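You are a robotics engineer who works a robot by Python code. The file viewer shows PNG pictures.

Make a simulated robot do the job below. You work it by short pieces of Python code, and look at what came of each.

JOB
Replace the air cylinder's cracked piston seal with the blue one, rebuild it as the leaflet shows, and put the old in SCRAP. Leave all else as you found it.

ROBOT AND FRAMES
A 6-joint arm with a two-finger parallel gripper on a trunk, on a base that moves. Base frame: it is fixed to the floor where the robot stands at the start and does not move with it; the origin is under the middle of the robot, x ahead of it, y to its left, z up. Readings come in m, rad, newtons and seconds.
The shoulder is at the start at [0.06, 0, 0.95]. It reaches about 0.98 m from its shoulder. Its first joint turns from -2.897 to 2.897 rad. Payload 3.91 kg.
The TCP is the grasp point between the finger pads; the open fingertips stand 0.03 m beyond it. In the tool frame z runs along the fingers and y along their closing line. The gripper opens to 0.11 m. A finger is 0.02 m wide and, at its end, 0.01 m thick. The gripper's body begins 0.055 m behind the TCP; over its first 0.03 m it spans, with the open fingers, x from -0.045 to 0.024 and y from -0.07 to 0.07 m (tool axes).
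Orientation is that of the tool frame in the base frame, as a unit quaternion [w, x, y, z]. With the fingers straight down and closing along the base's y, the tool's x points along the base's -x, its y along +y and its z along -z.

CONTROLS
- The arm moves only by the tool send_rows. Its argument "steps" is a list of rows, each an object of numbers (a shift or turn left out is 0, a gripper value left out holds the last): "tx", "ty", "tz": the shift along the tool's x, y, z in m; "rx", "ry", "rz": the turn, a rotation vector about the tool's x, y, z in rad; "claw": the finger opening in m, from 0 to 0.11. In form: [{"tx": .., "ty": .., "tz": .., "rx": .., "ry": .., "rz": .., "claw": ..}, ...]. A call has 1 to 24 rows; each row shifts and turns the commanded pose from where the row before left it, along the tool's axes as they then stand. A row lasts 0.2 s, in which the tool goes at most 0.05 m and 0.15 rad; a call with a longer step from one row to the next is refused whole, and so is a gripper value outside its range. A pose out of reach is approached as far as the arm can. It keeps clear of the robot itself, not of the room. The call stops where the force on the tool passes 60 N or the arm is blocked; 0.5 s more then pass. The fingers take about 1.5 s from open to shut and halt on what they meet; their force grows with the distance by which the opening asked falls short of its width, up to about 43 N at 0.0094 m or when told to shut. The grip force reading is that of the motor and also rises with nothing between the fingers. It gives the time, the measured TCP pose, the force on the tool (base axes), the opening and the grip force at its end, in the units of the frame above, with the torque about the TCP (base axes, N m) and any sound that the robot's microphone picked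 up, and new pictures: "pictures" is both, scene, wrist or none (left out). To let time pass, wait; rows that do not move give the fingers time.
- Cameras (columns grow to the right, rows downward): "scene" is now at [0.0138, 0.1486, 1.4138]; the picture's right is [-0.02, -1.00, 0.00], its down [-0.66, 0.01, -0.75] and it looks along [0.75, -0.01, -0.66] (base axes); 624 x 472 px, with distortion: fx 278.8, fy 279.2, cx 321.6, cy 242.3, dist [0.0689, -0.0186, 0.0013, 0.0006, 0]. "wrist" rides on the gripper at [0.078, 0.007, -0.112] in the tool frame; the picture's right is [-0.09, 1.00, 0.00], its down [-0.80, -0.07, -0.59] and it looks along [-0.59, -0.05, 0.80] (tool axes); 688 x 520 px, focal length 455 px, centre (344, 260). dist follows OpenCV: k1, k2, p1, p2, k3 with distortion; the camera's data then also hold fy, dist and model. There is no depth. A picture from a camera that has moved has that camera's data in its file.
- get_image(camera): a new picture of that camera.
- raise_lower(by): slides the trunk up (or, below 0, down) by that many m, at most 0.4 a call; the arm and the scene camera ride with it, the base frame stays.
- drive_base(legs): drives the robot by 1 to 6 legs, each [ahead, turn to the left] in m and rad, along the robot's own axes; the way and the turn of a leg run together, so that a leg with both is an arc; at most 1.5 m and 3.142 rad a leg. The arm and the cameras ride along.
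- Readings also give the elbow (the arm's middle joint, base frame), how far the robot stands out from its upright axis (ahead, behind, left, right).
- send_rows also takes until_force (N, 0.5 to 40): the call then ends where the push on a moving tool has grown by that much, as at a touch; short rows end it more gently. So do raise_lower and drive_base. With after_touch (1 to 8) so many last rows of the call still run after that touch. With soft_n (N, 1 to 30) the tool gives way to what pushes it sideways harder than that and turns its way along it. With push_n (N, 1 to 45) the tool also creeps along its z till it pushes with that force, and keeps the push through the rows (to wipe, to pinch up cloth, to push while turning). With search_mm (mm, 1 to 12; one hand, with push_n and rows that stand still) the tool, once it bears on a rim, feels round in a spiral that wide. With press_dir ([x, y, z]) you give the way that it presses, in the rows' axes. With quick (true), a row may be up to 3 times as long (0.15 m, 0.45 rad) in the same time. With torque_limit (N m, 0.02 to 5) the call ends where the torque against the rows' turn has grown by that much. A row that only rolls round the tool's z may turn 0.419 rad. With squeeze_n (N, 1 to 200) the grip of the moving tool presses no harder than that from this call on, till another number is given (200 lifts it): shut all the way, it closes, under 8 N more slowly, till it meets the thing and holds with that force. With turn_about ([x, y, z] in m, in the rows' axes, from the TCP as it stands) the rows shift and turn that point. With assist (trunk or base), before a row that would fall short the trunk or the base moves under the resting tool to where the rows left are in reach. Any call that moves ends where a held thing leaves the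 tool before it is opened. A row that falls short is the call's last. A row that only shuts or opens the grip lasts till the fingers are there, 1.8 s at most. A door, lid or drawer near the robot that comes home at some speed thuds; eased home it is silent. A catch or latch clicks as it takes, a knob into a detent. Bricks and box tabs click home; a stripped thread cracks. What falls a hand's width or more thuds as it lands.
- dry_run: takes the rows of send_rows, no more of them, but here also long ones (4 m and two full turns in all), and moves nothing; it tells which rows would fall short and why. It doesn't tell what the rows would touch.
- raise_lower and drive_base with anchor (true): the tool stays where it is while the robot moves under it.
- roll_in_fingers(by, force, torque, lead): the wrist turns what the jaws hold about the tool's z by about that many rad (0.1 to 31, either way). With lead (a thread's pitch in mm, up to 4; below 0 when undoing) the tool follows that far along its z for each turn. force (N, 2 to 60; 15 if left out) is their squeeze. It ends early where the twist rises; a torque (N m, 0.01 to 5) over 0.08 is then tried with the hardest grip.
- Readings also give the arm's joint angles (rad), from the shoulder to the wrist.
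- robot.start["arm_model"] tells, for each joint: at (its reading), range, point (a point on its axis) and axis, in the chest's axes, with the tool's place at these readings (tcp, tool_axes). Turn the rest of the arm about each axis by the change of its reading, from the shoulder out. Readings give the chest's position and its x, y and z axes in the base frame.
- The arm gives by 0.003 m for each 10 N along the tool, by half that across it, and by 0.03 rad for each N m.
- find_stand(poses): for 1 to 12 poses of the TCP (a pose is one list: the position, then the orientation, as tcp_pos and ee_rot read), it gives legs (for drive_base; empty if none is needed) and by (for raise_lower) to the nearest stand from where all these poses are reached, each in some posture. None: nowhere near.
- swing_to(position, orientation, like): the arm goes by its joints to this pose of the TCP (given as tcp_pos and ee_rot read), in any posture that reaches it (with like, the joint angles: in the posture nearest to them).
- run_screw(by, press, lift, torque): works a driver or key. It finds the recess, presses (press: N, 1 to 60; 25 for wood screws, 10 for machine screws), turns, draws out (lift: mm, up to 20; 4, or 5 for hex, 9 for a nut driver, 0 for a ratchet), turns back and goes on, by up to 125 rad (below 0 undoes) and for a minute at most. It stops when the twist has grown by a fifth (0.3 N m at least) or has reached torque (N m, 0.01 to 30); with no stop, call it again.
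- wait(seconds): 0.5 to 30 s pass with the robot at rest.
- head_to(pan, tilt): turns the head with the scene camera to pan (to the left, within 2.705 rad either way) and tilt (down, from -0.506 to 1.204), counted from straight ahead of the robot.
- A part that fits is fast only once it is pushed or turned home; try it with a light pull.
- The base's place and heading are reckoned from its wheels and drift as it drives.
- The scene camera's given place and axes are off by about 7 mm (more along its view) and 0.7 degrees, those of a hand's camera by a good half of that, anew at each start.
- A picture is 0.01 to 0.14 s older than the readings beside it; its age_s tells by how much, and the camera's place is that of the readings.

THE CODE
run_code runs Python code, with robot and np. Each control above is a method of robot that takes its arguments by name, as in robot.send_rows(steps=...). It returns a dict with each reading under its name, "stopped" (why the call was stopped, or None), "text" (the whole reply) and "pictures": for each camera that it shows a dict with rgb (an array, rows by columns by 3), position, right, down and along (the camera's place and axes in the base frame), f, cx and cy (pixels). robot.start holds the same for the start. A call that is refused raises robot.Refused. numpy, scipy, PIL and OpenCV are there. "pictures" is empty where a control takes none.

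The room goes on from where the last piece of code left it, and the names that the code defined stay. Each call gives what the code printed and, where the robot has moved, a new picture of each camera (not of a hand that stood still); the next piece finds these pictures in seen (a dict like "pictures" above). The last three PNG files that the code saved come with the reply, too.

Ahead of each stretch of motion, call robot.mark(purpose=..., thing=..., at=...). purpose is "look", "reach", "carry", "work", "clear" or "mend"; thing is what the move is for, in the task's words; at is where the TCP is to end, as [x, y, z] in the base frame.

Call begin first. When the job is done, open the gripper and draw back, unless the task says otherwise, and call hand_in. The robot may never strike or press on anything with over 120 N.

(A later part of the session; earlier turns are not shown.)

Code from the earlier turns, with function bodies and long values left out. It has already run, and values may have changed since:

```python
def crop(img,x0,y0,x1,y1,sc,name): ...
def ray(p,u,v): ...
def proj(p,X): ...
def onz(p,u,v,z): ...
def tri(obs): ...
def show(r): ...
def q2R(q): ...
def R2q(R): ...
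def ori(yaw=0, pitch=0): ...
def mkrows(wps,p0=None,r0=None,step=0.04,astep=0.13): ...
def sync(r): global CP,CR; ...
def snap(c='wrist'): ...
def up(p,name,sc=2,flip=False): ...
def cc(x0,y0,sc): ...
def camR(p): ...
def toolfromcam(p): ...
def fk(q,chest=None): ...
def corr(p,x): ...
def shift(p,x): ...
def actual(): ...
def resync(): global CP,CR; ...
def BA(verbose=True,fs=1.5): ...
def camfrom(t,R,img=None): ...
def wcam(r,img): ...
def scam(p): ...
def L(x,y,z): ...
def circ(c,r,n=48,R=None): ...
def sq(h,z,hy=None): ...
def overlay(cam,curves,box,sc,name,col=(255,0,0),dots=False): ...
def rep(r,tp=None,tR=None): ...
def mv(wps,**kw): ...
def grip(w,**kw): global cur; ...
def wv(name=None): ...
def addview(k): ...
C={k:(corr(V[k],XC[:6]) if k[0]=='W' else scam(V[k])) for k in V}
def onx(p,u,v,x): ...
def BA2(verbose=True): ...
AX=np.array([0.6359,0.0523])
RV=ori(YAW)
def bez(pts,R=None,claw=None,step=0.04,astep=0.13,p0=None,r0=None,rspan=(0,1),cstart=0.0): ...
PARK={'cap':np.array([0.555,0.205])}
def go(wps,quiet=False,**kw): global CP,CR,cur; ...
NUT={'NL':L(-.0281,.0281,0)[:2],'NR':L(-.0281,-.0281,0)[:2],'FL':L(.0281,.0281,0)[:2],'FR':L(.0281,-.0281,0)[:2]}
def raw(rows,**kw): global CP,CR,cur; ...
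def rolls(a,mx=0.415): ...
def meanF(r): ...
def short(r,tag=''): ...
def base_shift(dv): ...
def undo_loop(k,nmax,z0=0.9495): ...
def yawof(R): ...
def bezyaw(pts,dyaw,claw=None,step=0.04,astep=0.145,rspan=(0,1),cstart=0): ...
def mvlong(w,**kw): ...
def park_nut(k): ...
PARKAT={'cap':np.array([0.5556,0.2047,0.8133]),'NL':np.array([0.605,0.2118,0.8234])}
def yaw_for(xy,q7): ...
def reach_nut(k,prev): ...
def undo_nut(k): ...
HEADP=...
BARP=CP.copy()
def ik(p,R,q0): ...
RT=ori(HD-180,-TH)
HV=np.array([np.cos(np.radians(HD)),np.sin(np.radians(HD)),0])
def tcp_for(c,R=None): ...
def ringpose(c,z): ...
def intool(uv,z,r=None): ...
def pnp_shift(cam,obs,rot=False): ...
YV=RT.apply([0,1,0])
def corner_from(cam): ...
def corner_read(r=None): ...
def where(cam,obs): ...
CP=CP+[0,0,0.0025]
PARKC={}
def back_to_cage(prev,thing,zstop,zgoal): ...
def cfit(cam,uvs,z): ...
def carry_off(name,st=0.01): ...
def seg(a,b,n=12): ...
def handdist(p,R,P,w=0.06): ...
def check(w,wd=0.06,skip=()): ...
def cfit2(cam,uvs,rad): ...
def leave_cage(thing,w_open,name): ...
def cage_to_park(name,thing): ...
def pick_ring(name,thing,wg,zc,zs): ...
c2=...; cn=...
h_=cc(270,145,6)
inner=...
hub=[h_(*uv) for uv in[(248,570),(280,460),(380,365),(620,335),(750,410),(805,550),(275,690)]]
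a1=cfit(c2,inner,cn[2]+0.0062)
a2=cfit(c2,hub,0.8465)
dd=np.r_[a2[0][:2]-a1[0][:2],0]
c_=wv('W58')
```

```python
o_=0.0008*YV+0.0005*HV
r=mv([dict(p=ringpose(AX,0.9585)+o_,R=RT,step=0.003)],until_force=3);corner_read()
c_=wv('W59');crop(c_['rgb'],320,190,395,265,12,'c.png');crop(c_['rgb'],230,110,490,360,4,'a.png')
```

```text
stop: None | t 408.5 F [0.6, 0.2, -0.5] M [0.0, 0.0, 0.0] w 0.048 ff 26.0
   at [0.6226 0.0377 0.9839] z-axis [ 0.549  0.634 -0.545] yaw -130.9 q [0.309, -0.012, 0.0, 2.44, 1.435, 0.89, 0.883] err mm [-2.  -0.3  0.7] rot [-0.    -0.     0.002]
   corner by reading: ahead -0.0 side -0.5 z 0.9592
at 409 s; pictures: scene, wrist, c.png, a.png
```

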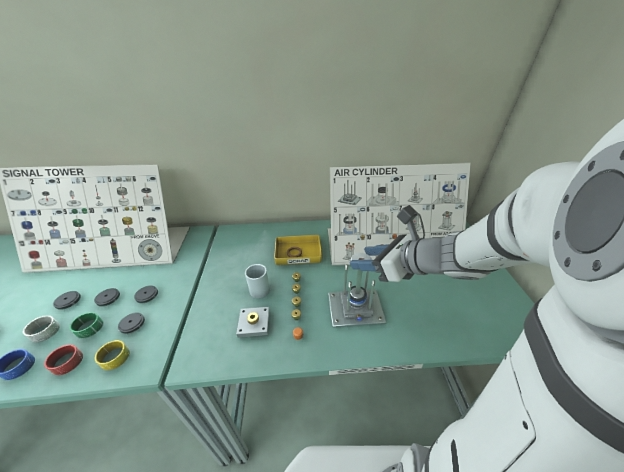

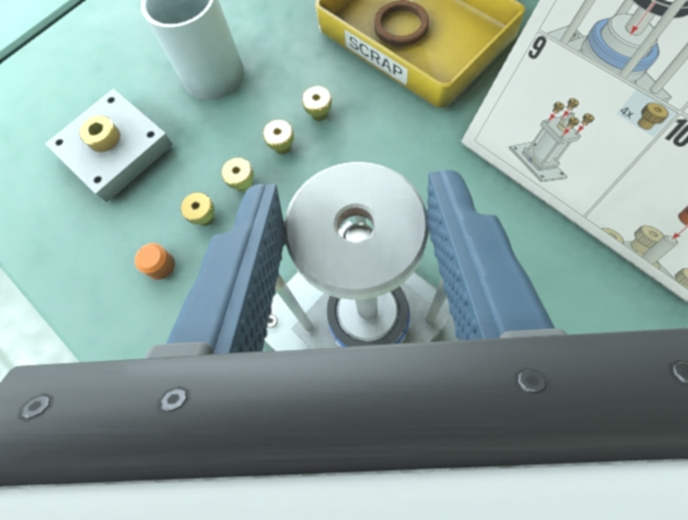

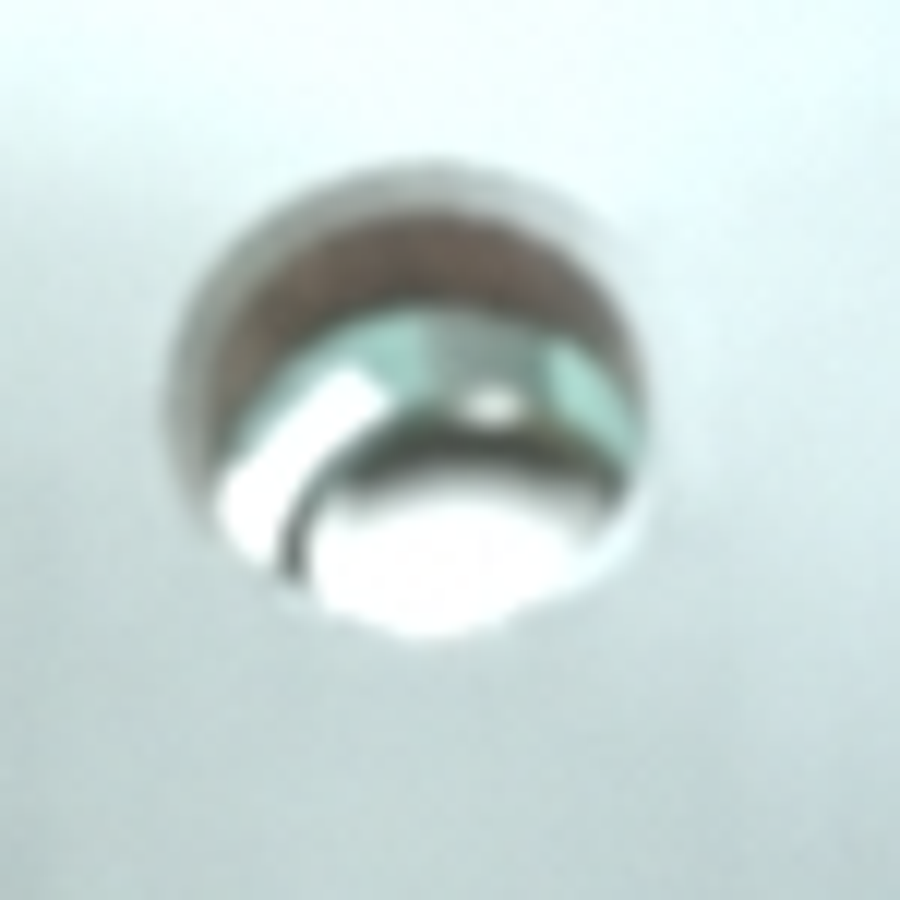

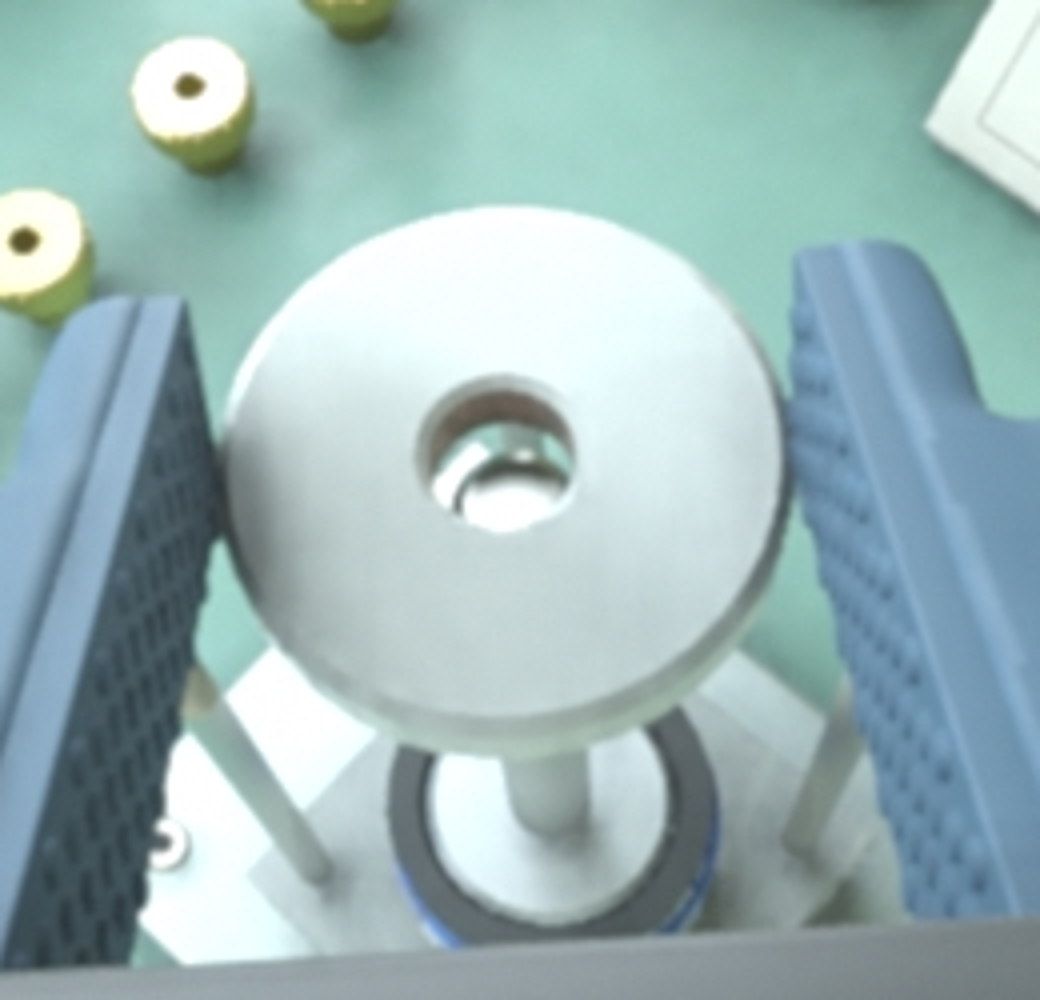

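```python
robot.mark(purpose='work',thing='piston disc',at=list(ringpose(AX,0.849)))
p1=CP+0.0003*YV
r=mv([dict(p=p1+[0,0,-0.016],step=0.002)],until_force=4);corner_read()
if not r['stopped']:
    o_=0.0003*YV+0.0003*HV
    r=mv([dict(p=ringpose(AX,0.912)+o_,step=0.005),dict(p=ringpose(AX,0.858)+o_,step=0.01),dict(p=ringpose(AX,0.844)+o_,step=0.002)],until_force=5);corner_read()
c_=wv('W60');crop(c_['rgb'],140,50,560,350,2.8,'a.png')
```

```text
stop: None | t 410.6 F [0.3, -0.3, -0.9] M [0.0, -0.02, -0.01] w 0.048 ff 25.9
   at [0.6246 0.0392 0.9677] z-axis [ 0.55   0.632 -0.545] yaw -131.0 q [0.304, 0.023, 0.0, 2.457, 1.48, 0.881, 0.815] err mm [-0.2  1.4  0.5] rot [-0.002 -0.001  0.001]
   corner by reading: ahead 2.4 side 0.1 z 0.9430
stop: stopped in row 20: the force on the tool changed by as much as was asked; the commanded pose now lies on the row's line, as far along as the tool got | t 416.1 F [0.1, -0.8, 1.1] M [0.0, -0.07, -0.01] w 0.048 ff 25.1
   at [0.6243 0.038  0.873 ] z-axis [ 0.551  0.634 -0.543] yaw -130.9 q [0.307, 0.284, 0.0, 2.527, 1.751, 0.899, 0.387] err mm [ 0.3 -0.2  4.3] rot [ 0.001 -0.002  0.001]
   corner by reading: ahead 1.4 side 0.6 z 0.8483
at 416 s; pictures: scene, wrist, a.png
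```

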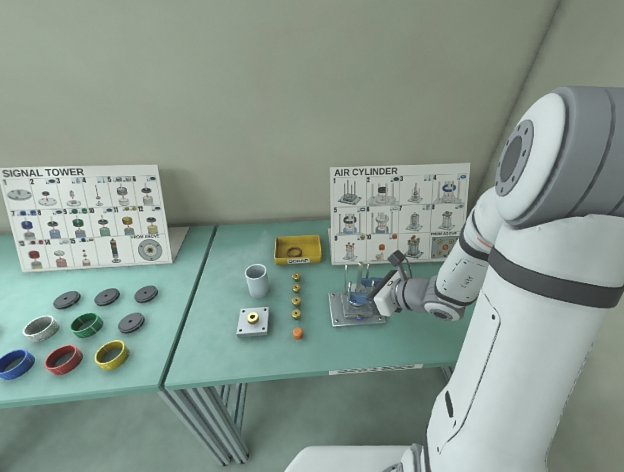

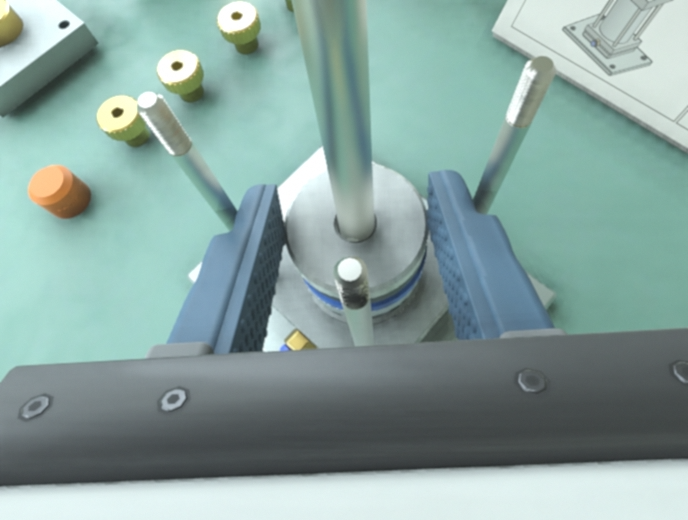

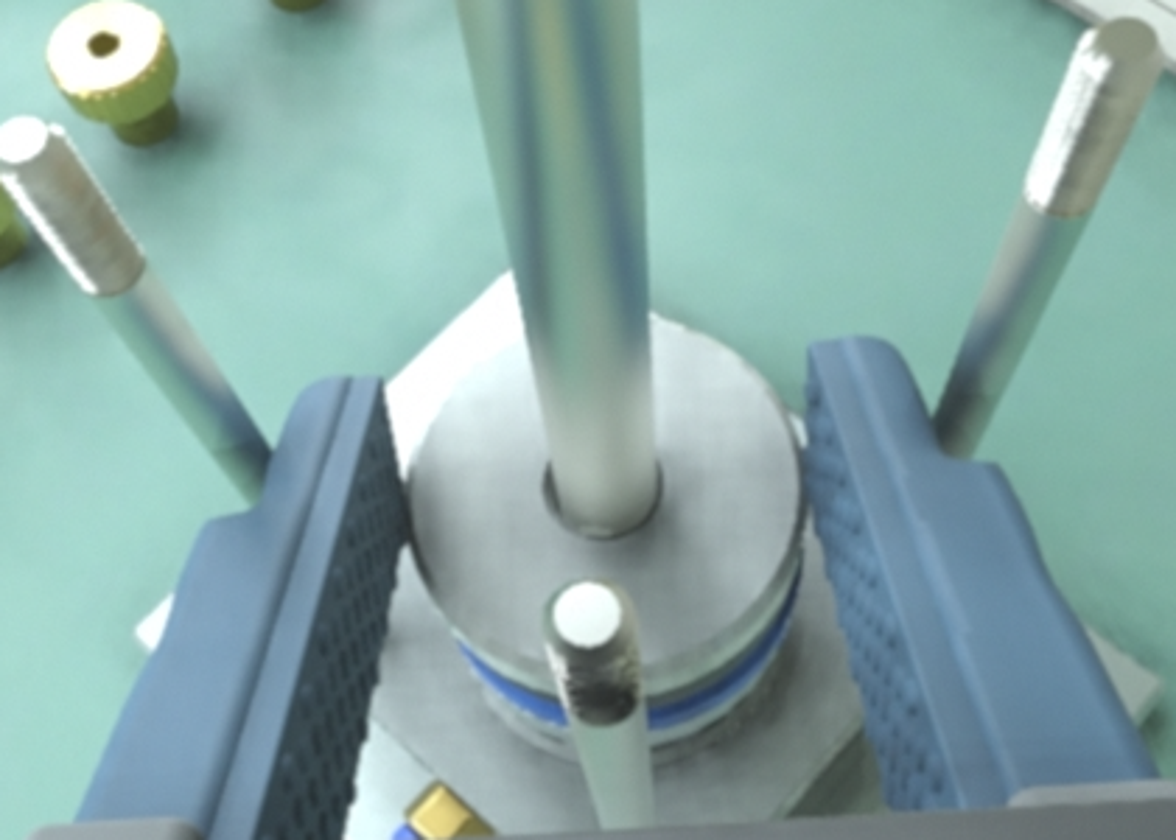

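```python
leave_cage('piston disc',0.0515,'W61')
x,y=PARK['barrel']
robot.mark(purpose='reach',thing='barrel',at=list(BARP))
upp=np.array([CP[0],CP[1],ringpose(AX,0.945)[2]])
r=mv([dict(p=CP+[0,0,0.012],R=RT,claw=0.046,step=0.006),dict(p=upp,R=RT,step=0.025)])
w=bez([upp+[0,0,0.09],[0.60,0.12,1.10],[x,y,1.08],[x,y,0.915]],RV,claw=0.074,cstart=0.3,rspan=(0.1,0.92));check(w[2:],0.074,skip=('barrel',))
r=mvlong(w)
c_=wv('W62');bp=PARKAT['barrel'];overlay(c_,[circ([bp[0],bp[1],0.861],0.029),circ([bp[0],bp[1],0.861],0.0255)],(230,40,490,300),4,'a.png',dots=True)
```

```text
stop: None | t 416.8 F [0.0, -1.1, -1.3] M [-0.01, 0.01, 0.03] w 0.0519 ff 0.1
   at [0.6244 0.0378 0.8727] z-axis [ 0.551  0.634 -0.543] yaw -130.9 q [0.307, 0.286, 0.0, 2.527, 1.751, 0.899, 0.386] err mm [ 0.4 -0.4 -0.3] rot [ 0.001 -0.002  0.001]
   > mean force: [0.46, -0.46, 0.76]
stop: None | t 417.9 F [0.4, 0.5, -0.2] M [-0.02, 0.05, -0.05] w 0.0519 ff 0.0
   at [0.6247 0.0378 0.8886] z-axis [ 0.549  0.634 -0.545] yaw -130.8 q [0.309, 0.239, 0.0, 2.522, 1.709, 0.89, 0.45] err mm [ 0.7 -0.4  1.6] rot [-0.001 -0.001  0.003]
   corner by reading: ahead 1.4 side 1.0 z 0.8639
stop: None | t 419.4 F [0.8, -0.5, 0.2] M [-0.01, 0.0, -0.01] w 0.046 ff 0.1
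   at [0.6243 0.0391 0.9682] z-axis [ 0.549  0.634 -0.545] yaw -130.8 q [0.305, 0.021, 0.0, 2.457, 1.478, 0.881, 0.819] err mm [ 0.3  0.9 -1.5] rot [-0.001 -0.001  0.003]
22 {'cage': 0.051, 'leaflet': 0.188, 'nuts': 0.092, 'tray': 0.123} 
 q min [-0.6  -0.09  0.    1.52  0.    0.91  0.52  0.  ] max [0.268 0.543 0.    2.378 1.312 1.153 1.037 0.   ]
stop: None | t 424.6 F [0.1, 0.2, 0.5] M [0.02, -0.01, -0.01] w 0.0738 ff 0.1
   at [0.6993 0.3237 0.914 ] z-axis [-0.002 -0.004 -1.   ] yaw 4.0 q [-0.595, 0.543, 0.0, 1.555, -0.003, 1.047, 0.529] err mm [-0.7 -1.3 -1. ] rot [-0.004  0.002  0.   ]
at 425 s; pictures: scene, wrist, b.png, a.png
```

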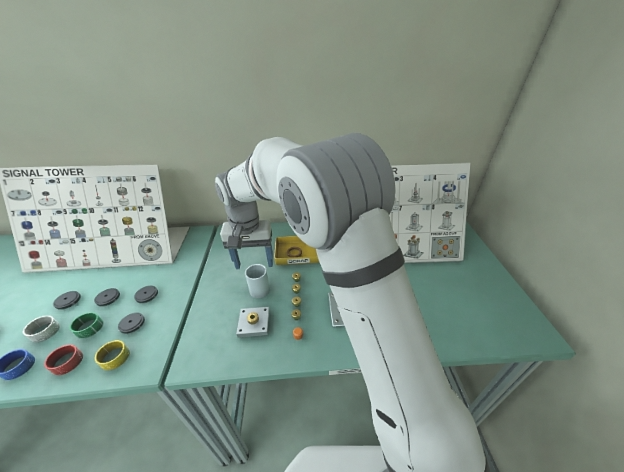

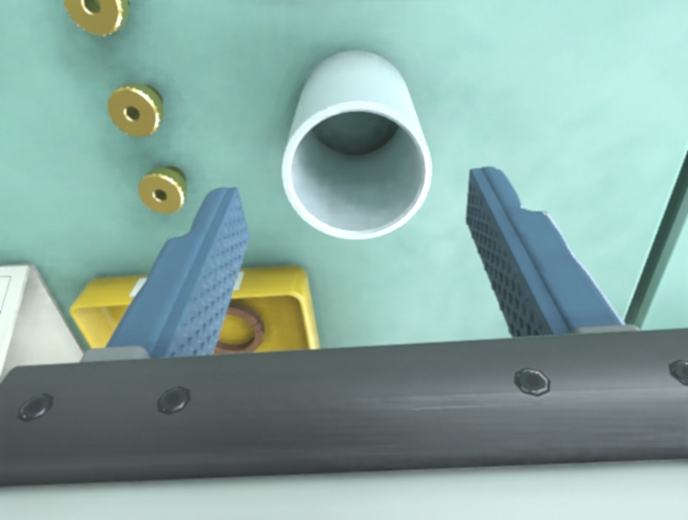

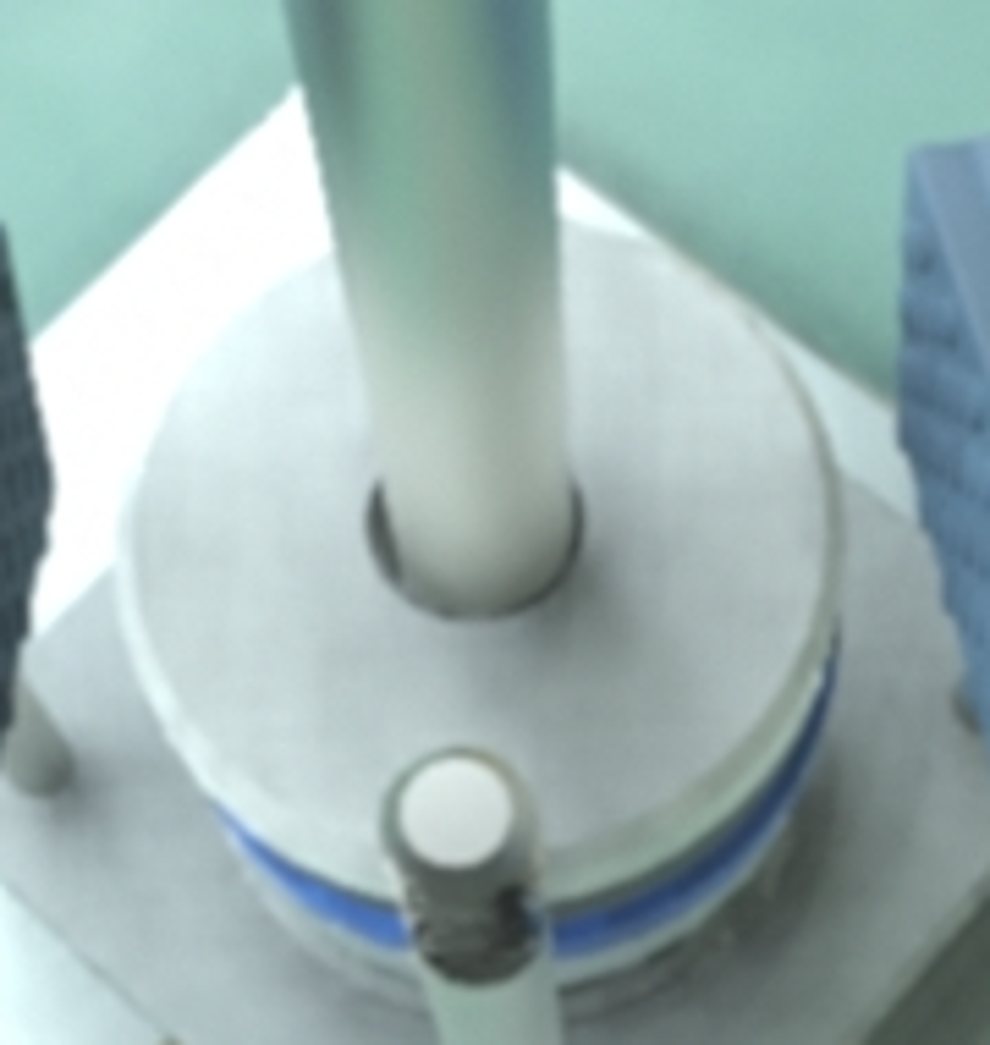

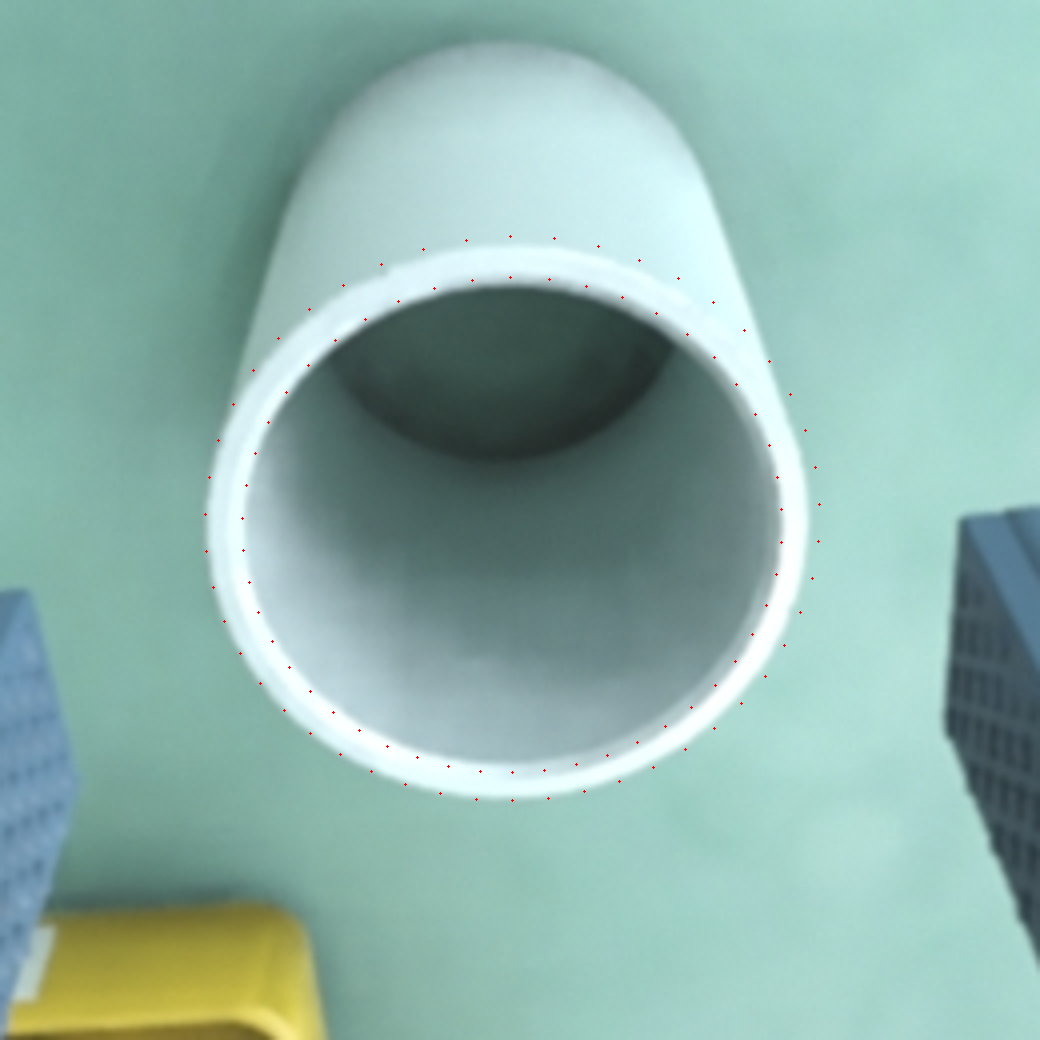

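```python
r=mv([dict(p=[x,y+0.0003,0.888],R=RV,claw=0.07,step=0.014),dict(p=[x,y+0.0003,0.8755],step=0.005)])
r=grip(0.049)
c_=wv('W63');crop(c_['rgb'],230,50,490,310,4,'b.png')
robot.mark(purpose='carry',thing='barrel',at=[*AX,0.9062])
w=bez([[x,y,1.0],[x,y,1.12],[*AX,1.13],[*AX,1.075]],RV)+[dict(p=[*AX,1.066],n=1)]
r=mv(w)
c_=wv('W64');overlay(c_,[circ([*AX,0.855],0.024)]+[circ([*NUT[k],0.922],0.0018) for k in NUT],(230,0,490,260),4,'a.png',dots=True)
```

```text
stop: None | t 426.0 F [0.8, -0.2, 0.5] M [0.01, 0.03, 0.0] w 0.0699 ff 0.1
   at [0.6993 0.3253 0.8753] z-axis [-0.002 -0.004 -1.   ] yaw 4.0 q [-0.597, 0.588, 0.0, 1.592, -0.003, 0.963, 0.531] err mm [-0.7 -0.  -0.2] rot [-0.004  0.002  0.   ]
stop: None | t 426.8 F [-0.6, -1.4, -0.3] M [-0.05, 0.01, -0.03] w 0.0568 ff 34.0
   at [0.6993 0.3253 0.8749] z-axis [-0.002 -0.004 -1.   ] yaw 4.0 q [-0.597, 0.59, 0.0, 1.592, -0.003, 0.963, 0.531] err mm [-0.7 -0.  -0.6] rot [-0.004  0.002  0.   ]
   > mean force: [0.14, -0.34, 0.29]
stop: None | t 429.7 F [0.2, -0.3, -0.9] M [0.03, 0.0, 0.03] w 0.0568 ff 34.4
   at [0.6341 0.0508 1.0657] z-axis [-0.002 -0.004 -1.   ] yaw 4.0 q [-0.126, 0.037, 0.0, 1.843, -0.005, 1.264, 0.058] err mm [-1.8 -1.5 -0.3] rot [-0.004  0.002  0.   ]
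at 430 s; pictures: scene, wrist, b.png, a.png
```

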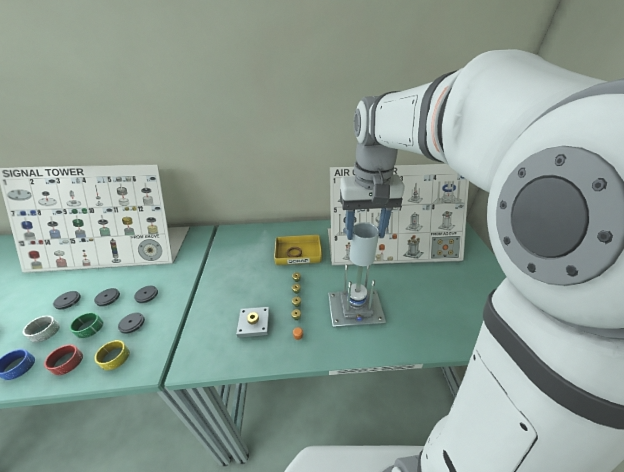

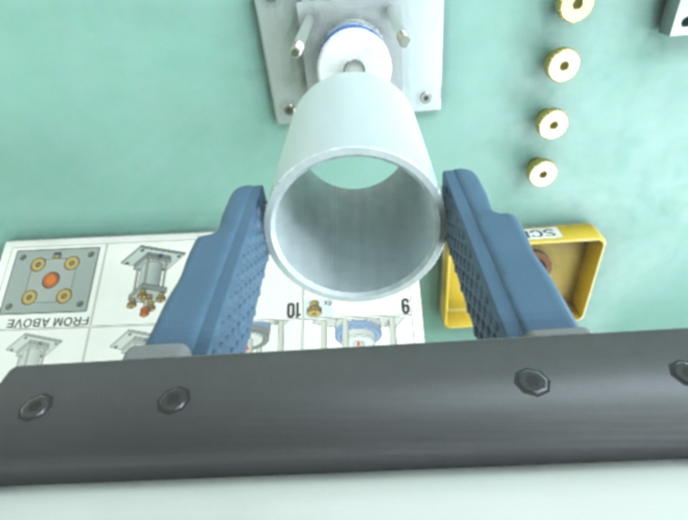

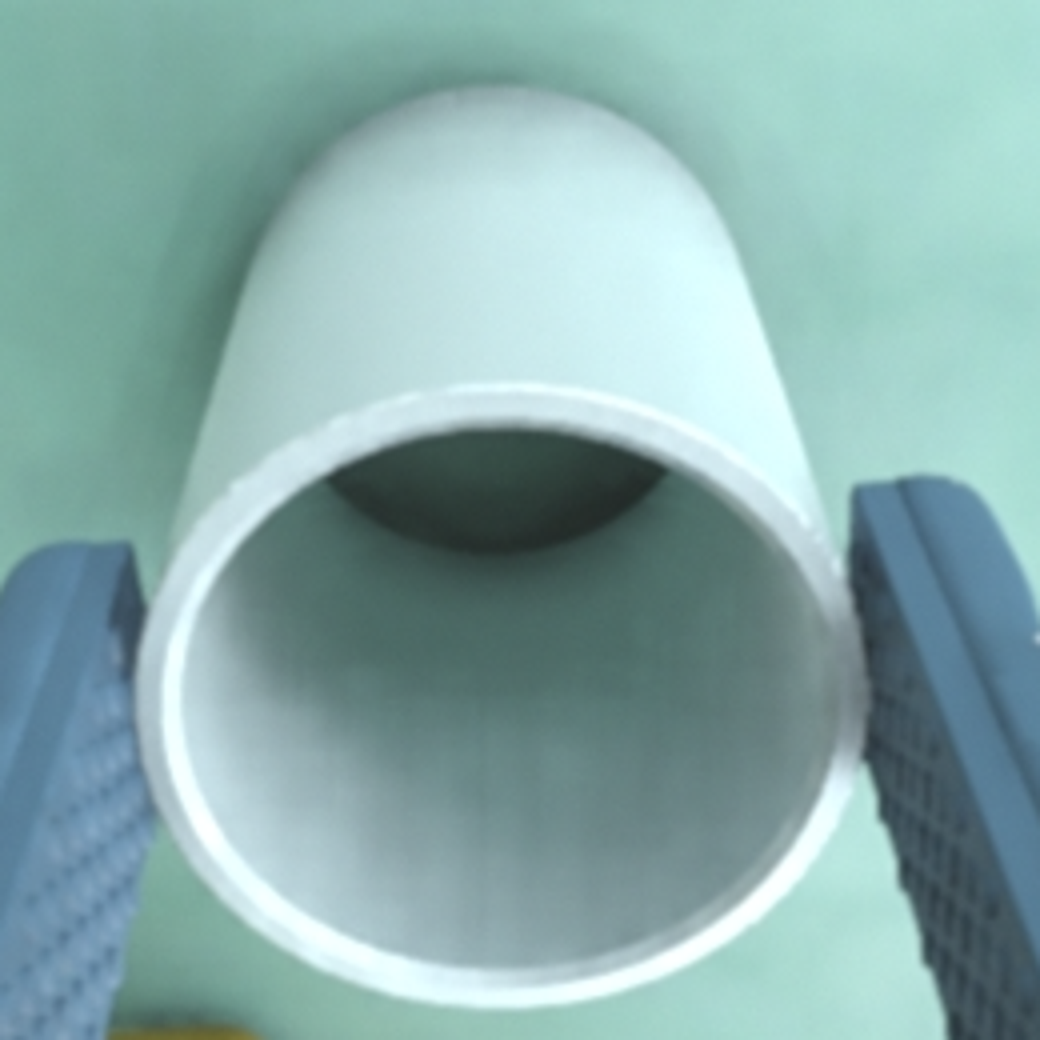

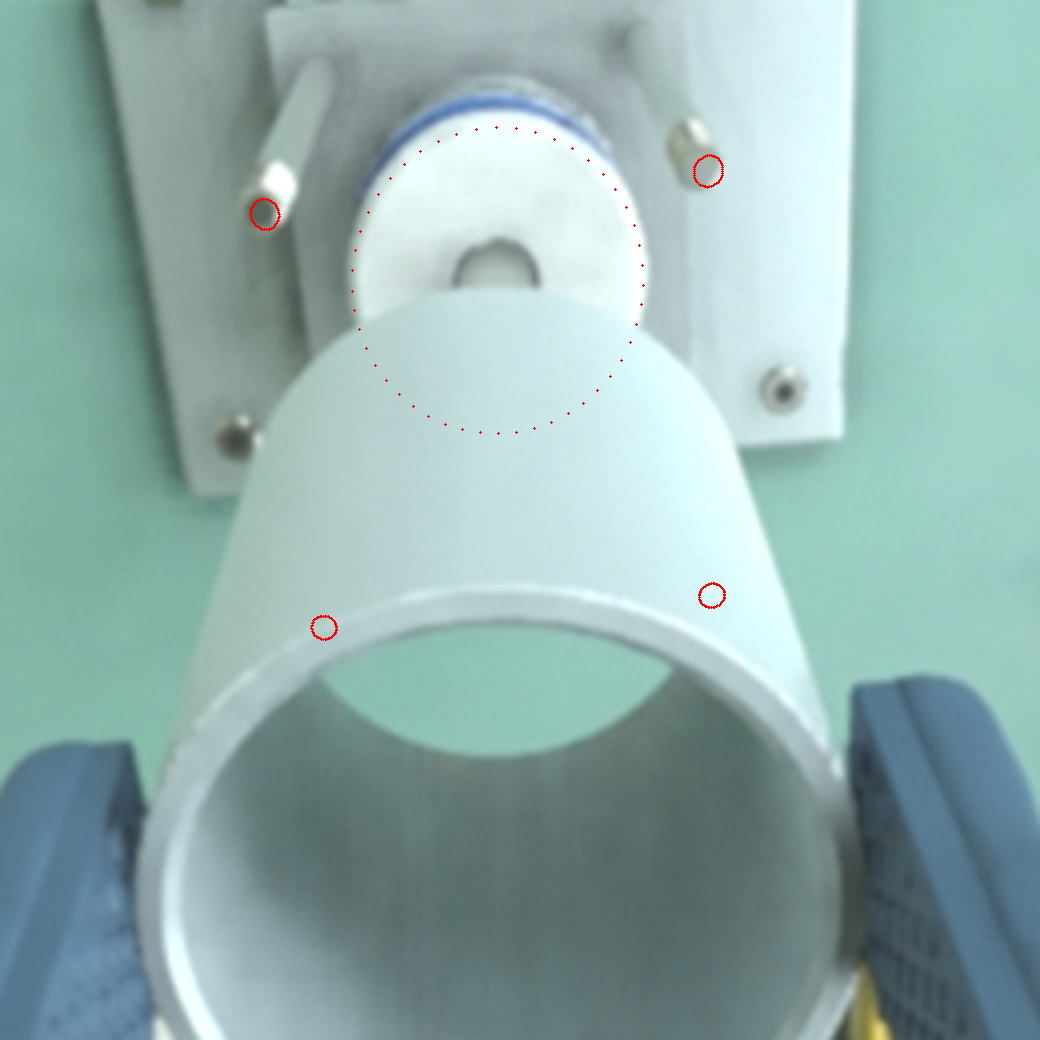

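```python
o_=np.array([-0.0005,0.001,0])
r=mv([dict(p=np.r_[AX,0.975]+o_,step=0.018),dict(p=np.r_[AX,0.9595]+o_,step=0.005)])
c_=wv('W65');crop(c_['rgb'],230,0,480,300,3.5,'a.png')
```

```text
stop: None | t 432.0 F [0.7, -0.4, -1.4] M [-0.01, 0.0, 0.02] w 0.0568 ff 34.9
   at [0.6349 0.0534 0.9594] z-axis [-0.002 -0.004 -1.   ] yaw 4.0 q [-0.129, 0.131, 0.0, 2.039, -0.005, 0.974, 0.063] err mm [-0.5  0.1 -0.1] rot [-0.004  0.002  0.   ]
at 432 s; pictures: scene, wrist, a.png
```

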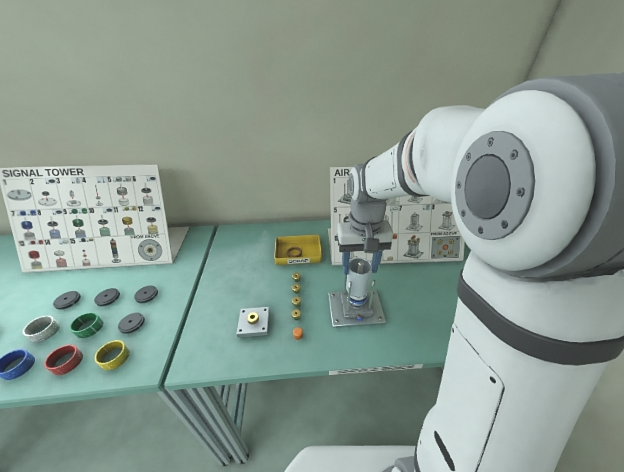

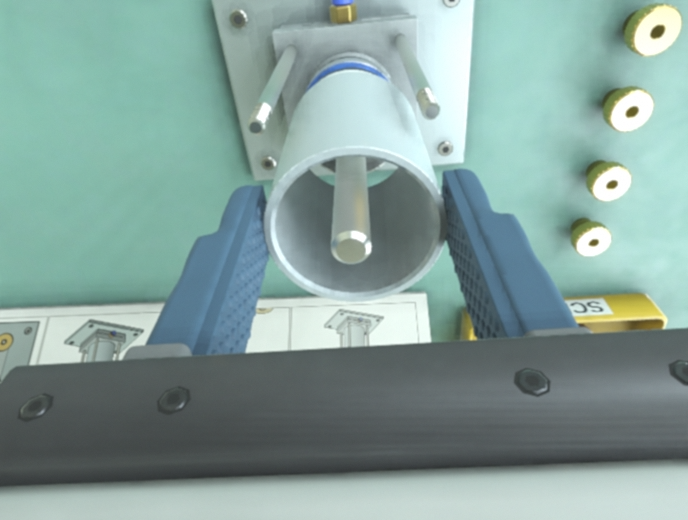

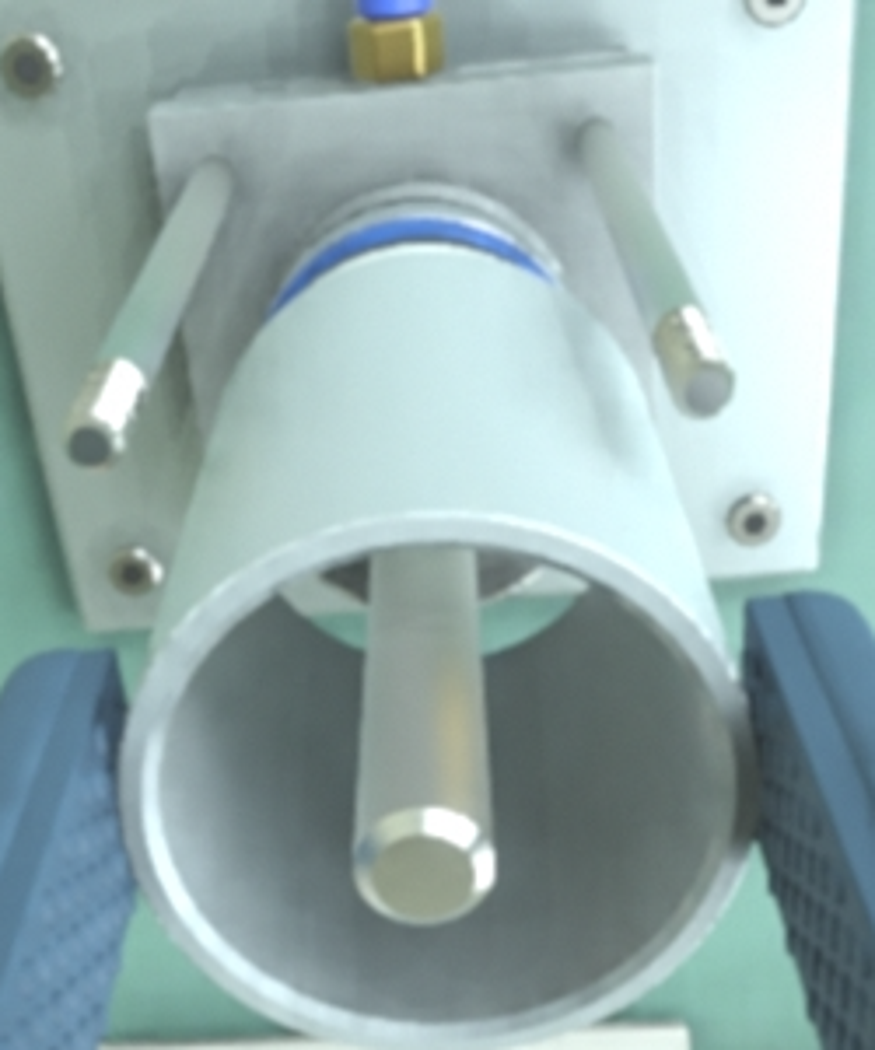

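```python
robot.mark(purpose='work',thing='barrel',at=[*AX,0.9062])
p1=CP+[-0.0009,-0.0012,0]
r=mv([dict(p=p1+[0,0,-0.002],n=1),dict(p=[p1[0],p1[1],0.918],step=0.003),dict(p=[p1[0],p1[1],0.902],step=0.002)],until_force=6)
c_=wv('W66');overlay(c_,[circ([*AX,0.891],0.029)],(190,40,520,360),3,'a.png',dots=True);crop(snap('scene')['rgb'],320,245,400,335,12,'b.png')
```

```text
stop: stopped in row 23: the force on the tool changed by as much as was asked; the commanded pose now lies on the row's line, as far along as the tool got | t 437.4 F [-0.5, -1.1, 0.5] M [0.01, 0.01, 0.04] w 0.0568 ff 34.3
   at [0.6334 0.0521 0.9051] z-axis [-0.002 -0.004 -1.   ] yaw 4.0 q [-0.126, 0.206, 0.0, 2.112, -0.005, 0.826, 0.059] err mm [-1.1  0.   3.1] rot [-0.004  0.002  0.   ]
at 437 s; pictures: scene, wrist, a.png, b.png
```

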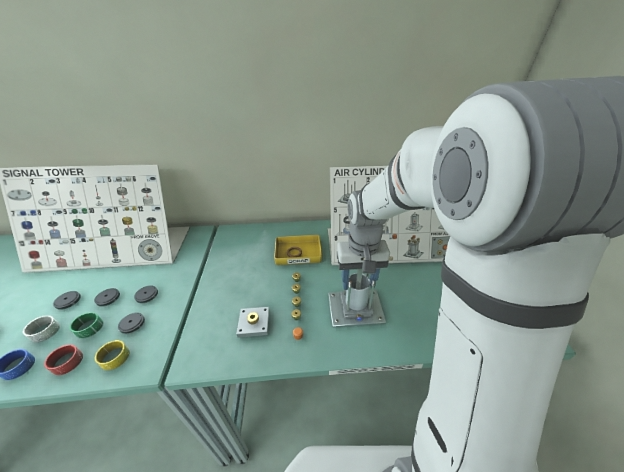

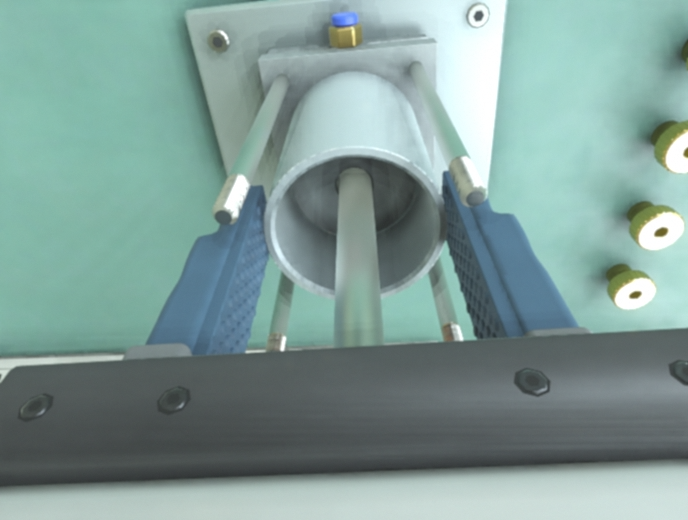

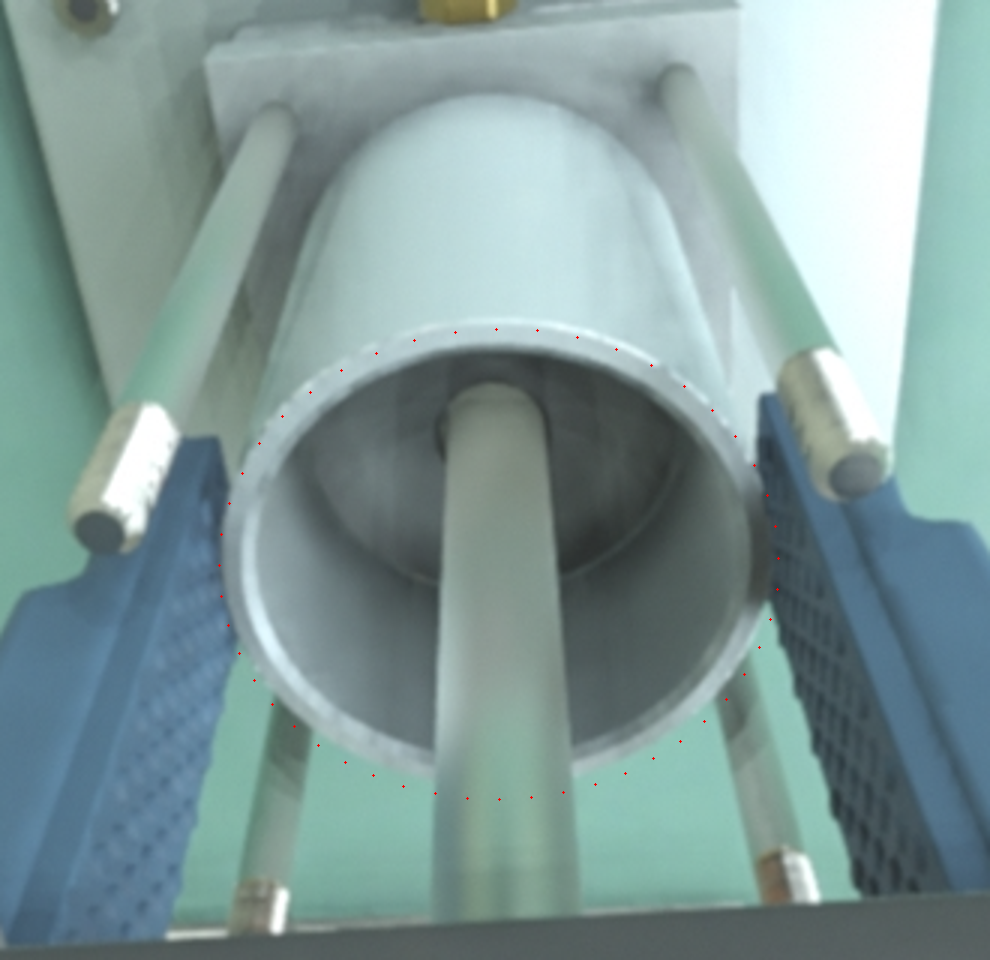

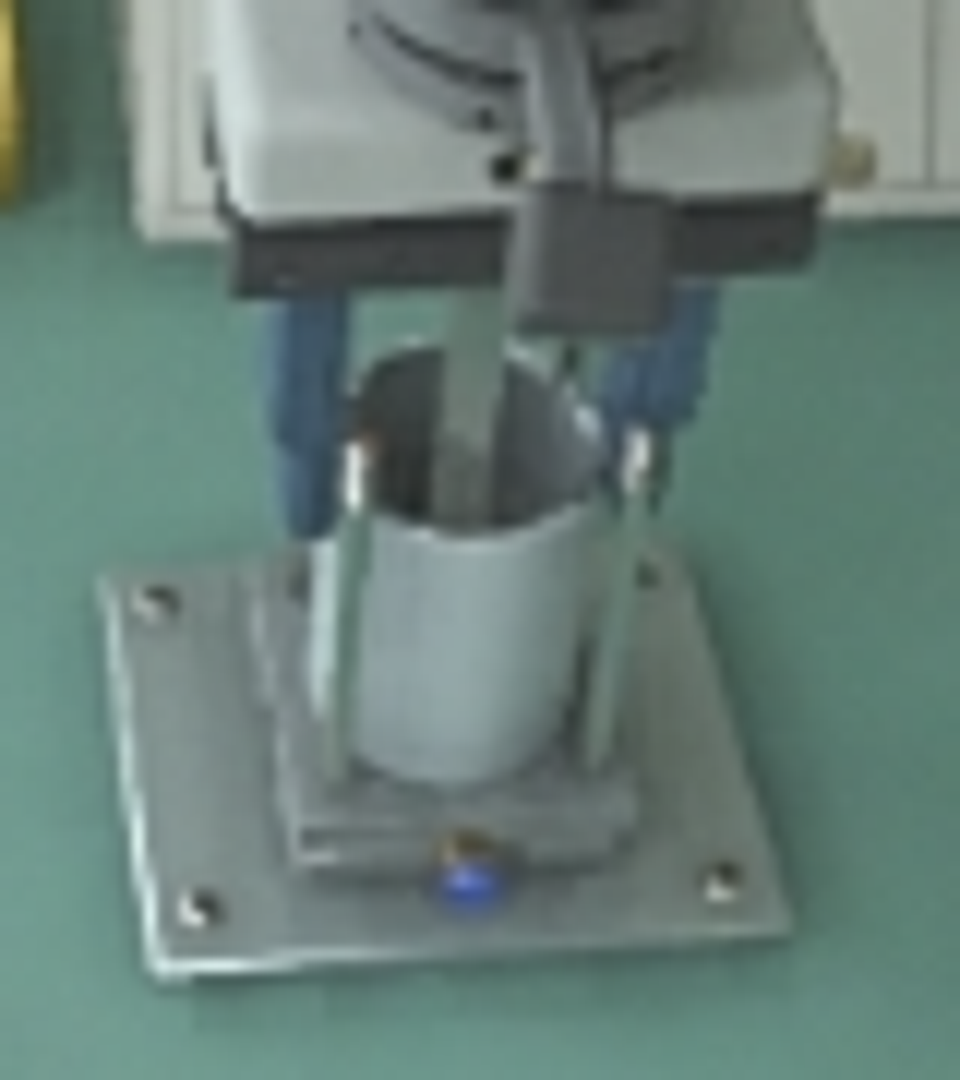

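```python
robot.mark(purpose='clear',thing='barrel',at=[*AX,0.99])
r=grip(0.07)
x,y=PARK['head']
robot.mark(purpose='reach',thing='cylinder head',at=list(HEADP))
upp=np.array([CP[0],CP[1],0.975])
w=[dict(p=upp,R=RV,step=0.025)]+bez([upp+[0,0,0.075],[x,y,1.06],[x,y,0.93],[x,y,0.862]],RV,p0=upp,r0=RV,claw=0.09,cstart=0.3)+[dict(p=[x,y,0.855],n=1)]
r=mv(w)
c_=wv('W67');hp=PARKAT['head']
HH=[circ([hp[0]+(NUT[k]-AX)[0],hp[1]+(NUT[k]-AX)[1],0.798],0.0036) for k in NUT]
overlay(c_,HH,(200,20,510,300),3.5,'a.png',dots=True)
```

```text
stop: None | t 438.2 F [-0.3, 0.8, -0.5] M [0.0, -0.03, 0.0] w 0.0702 ff 0.2
   at [0.6335 0.0521 0.9049] z-axis [-0.002 -0.004 -1.   ] yaw 4.0 q [-0.126, 0.206, 0.0, 2.112, -0.005, 0.824, 0.059] err mm [-1.   0.  -0.2] rot [-0.004  0.002  0.   ]
   > mean force: [0.27, -0.03, 0.16]
stop: None | t 441.6 F [0.4, 0.0, 0.3] M [-0.01, -0.01, -0.01] w 0.0899 ff 0.0
   at [0.5884 0.3193 0.8527] z-axis [ 0.    -0.004 -1.   ] yaw 4.0 q [-0.717, 0.433, 0.0, 1.937, -0.007, 0.771, 0.654] err mm [-1.6 -0.7 -2.3] rot [-0.004 -0.     0.   ]
at 442 s; pictures: scene, wrist, a.png
```

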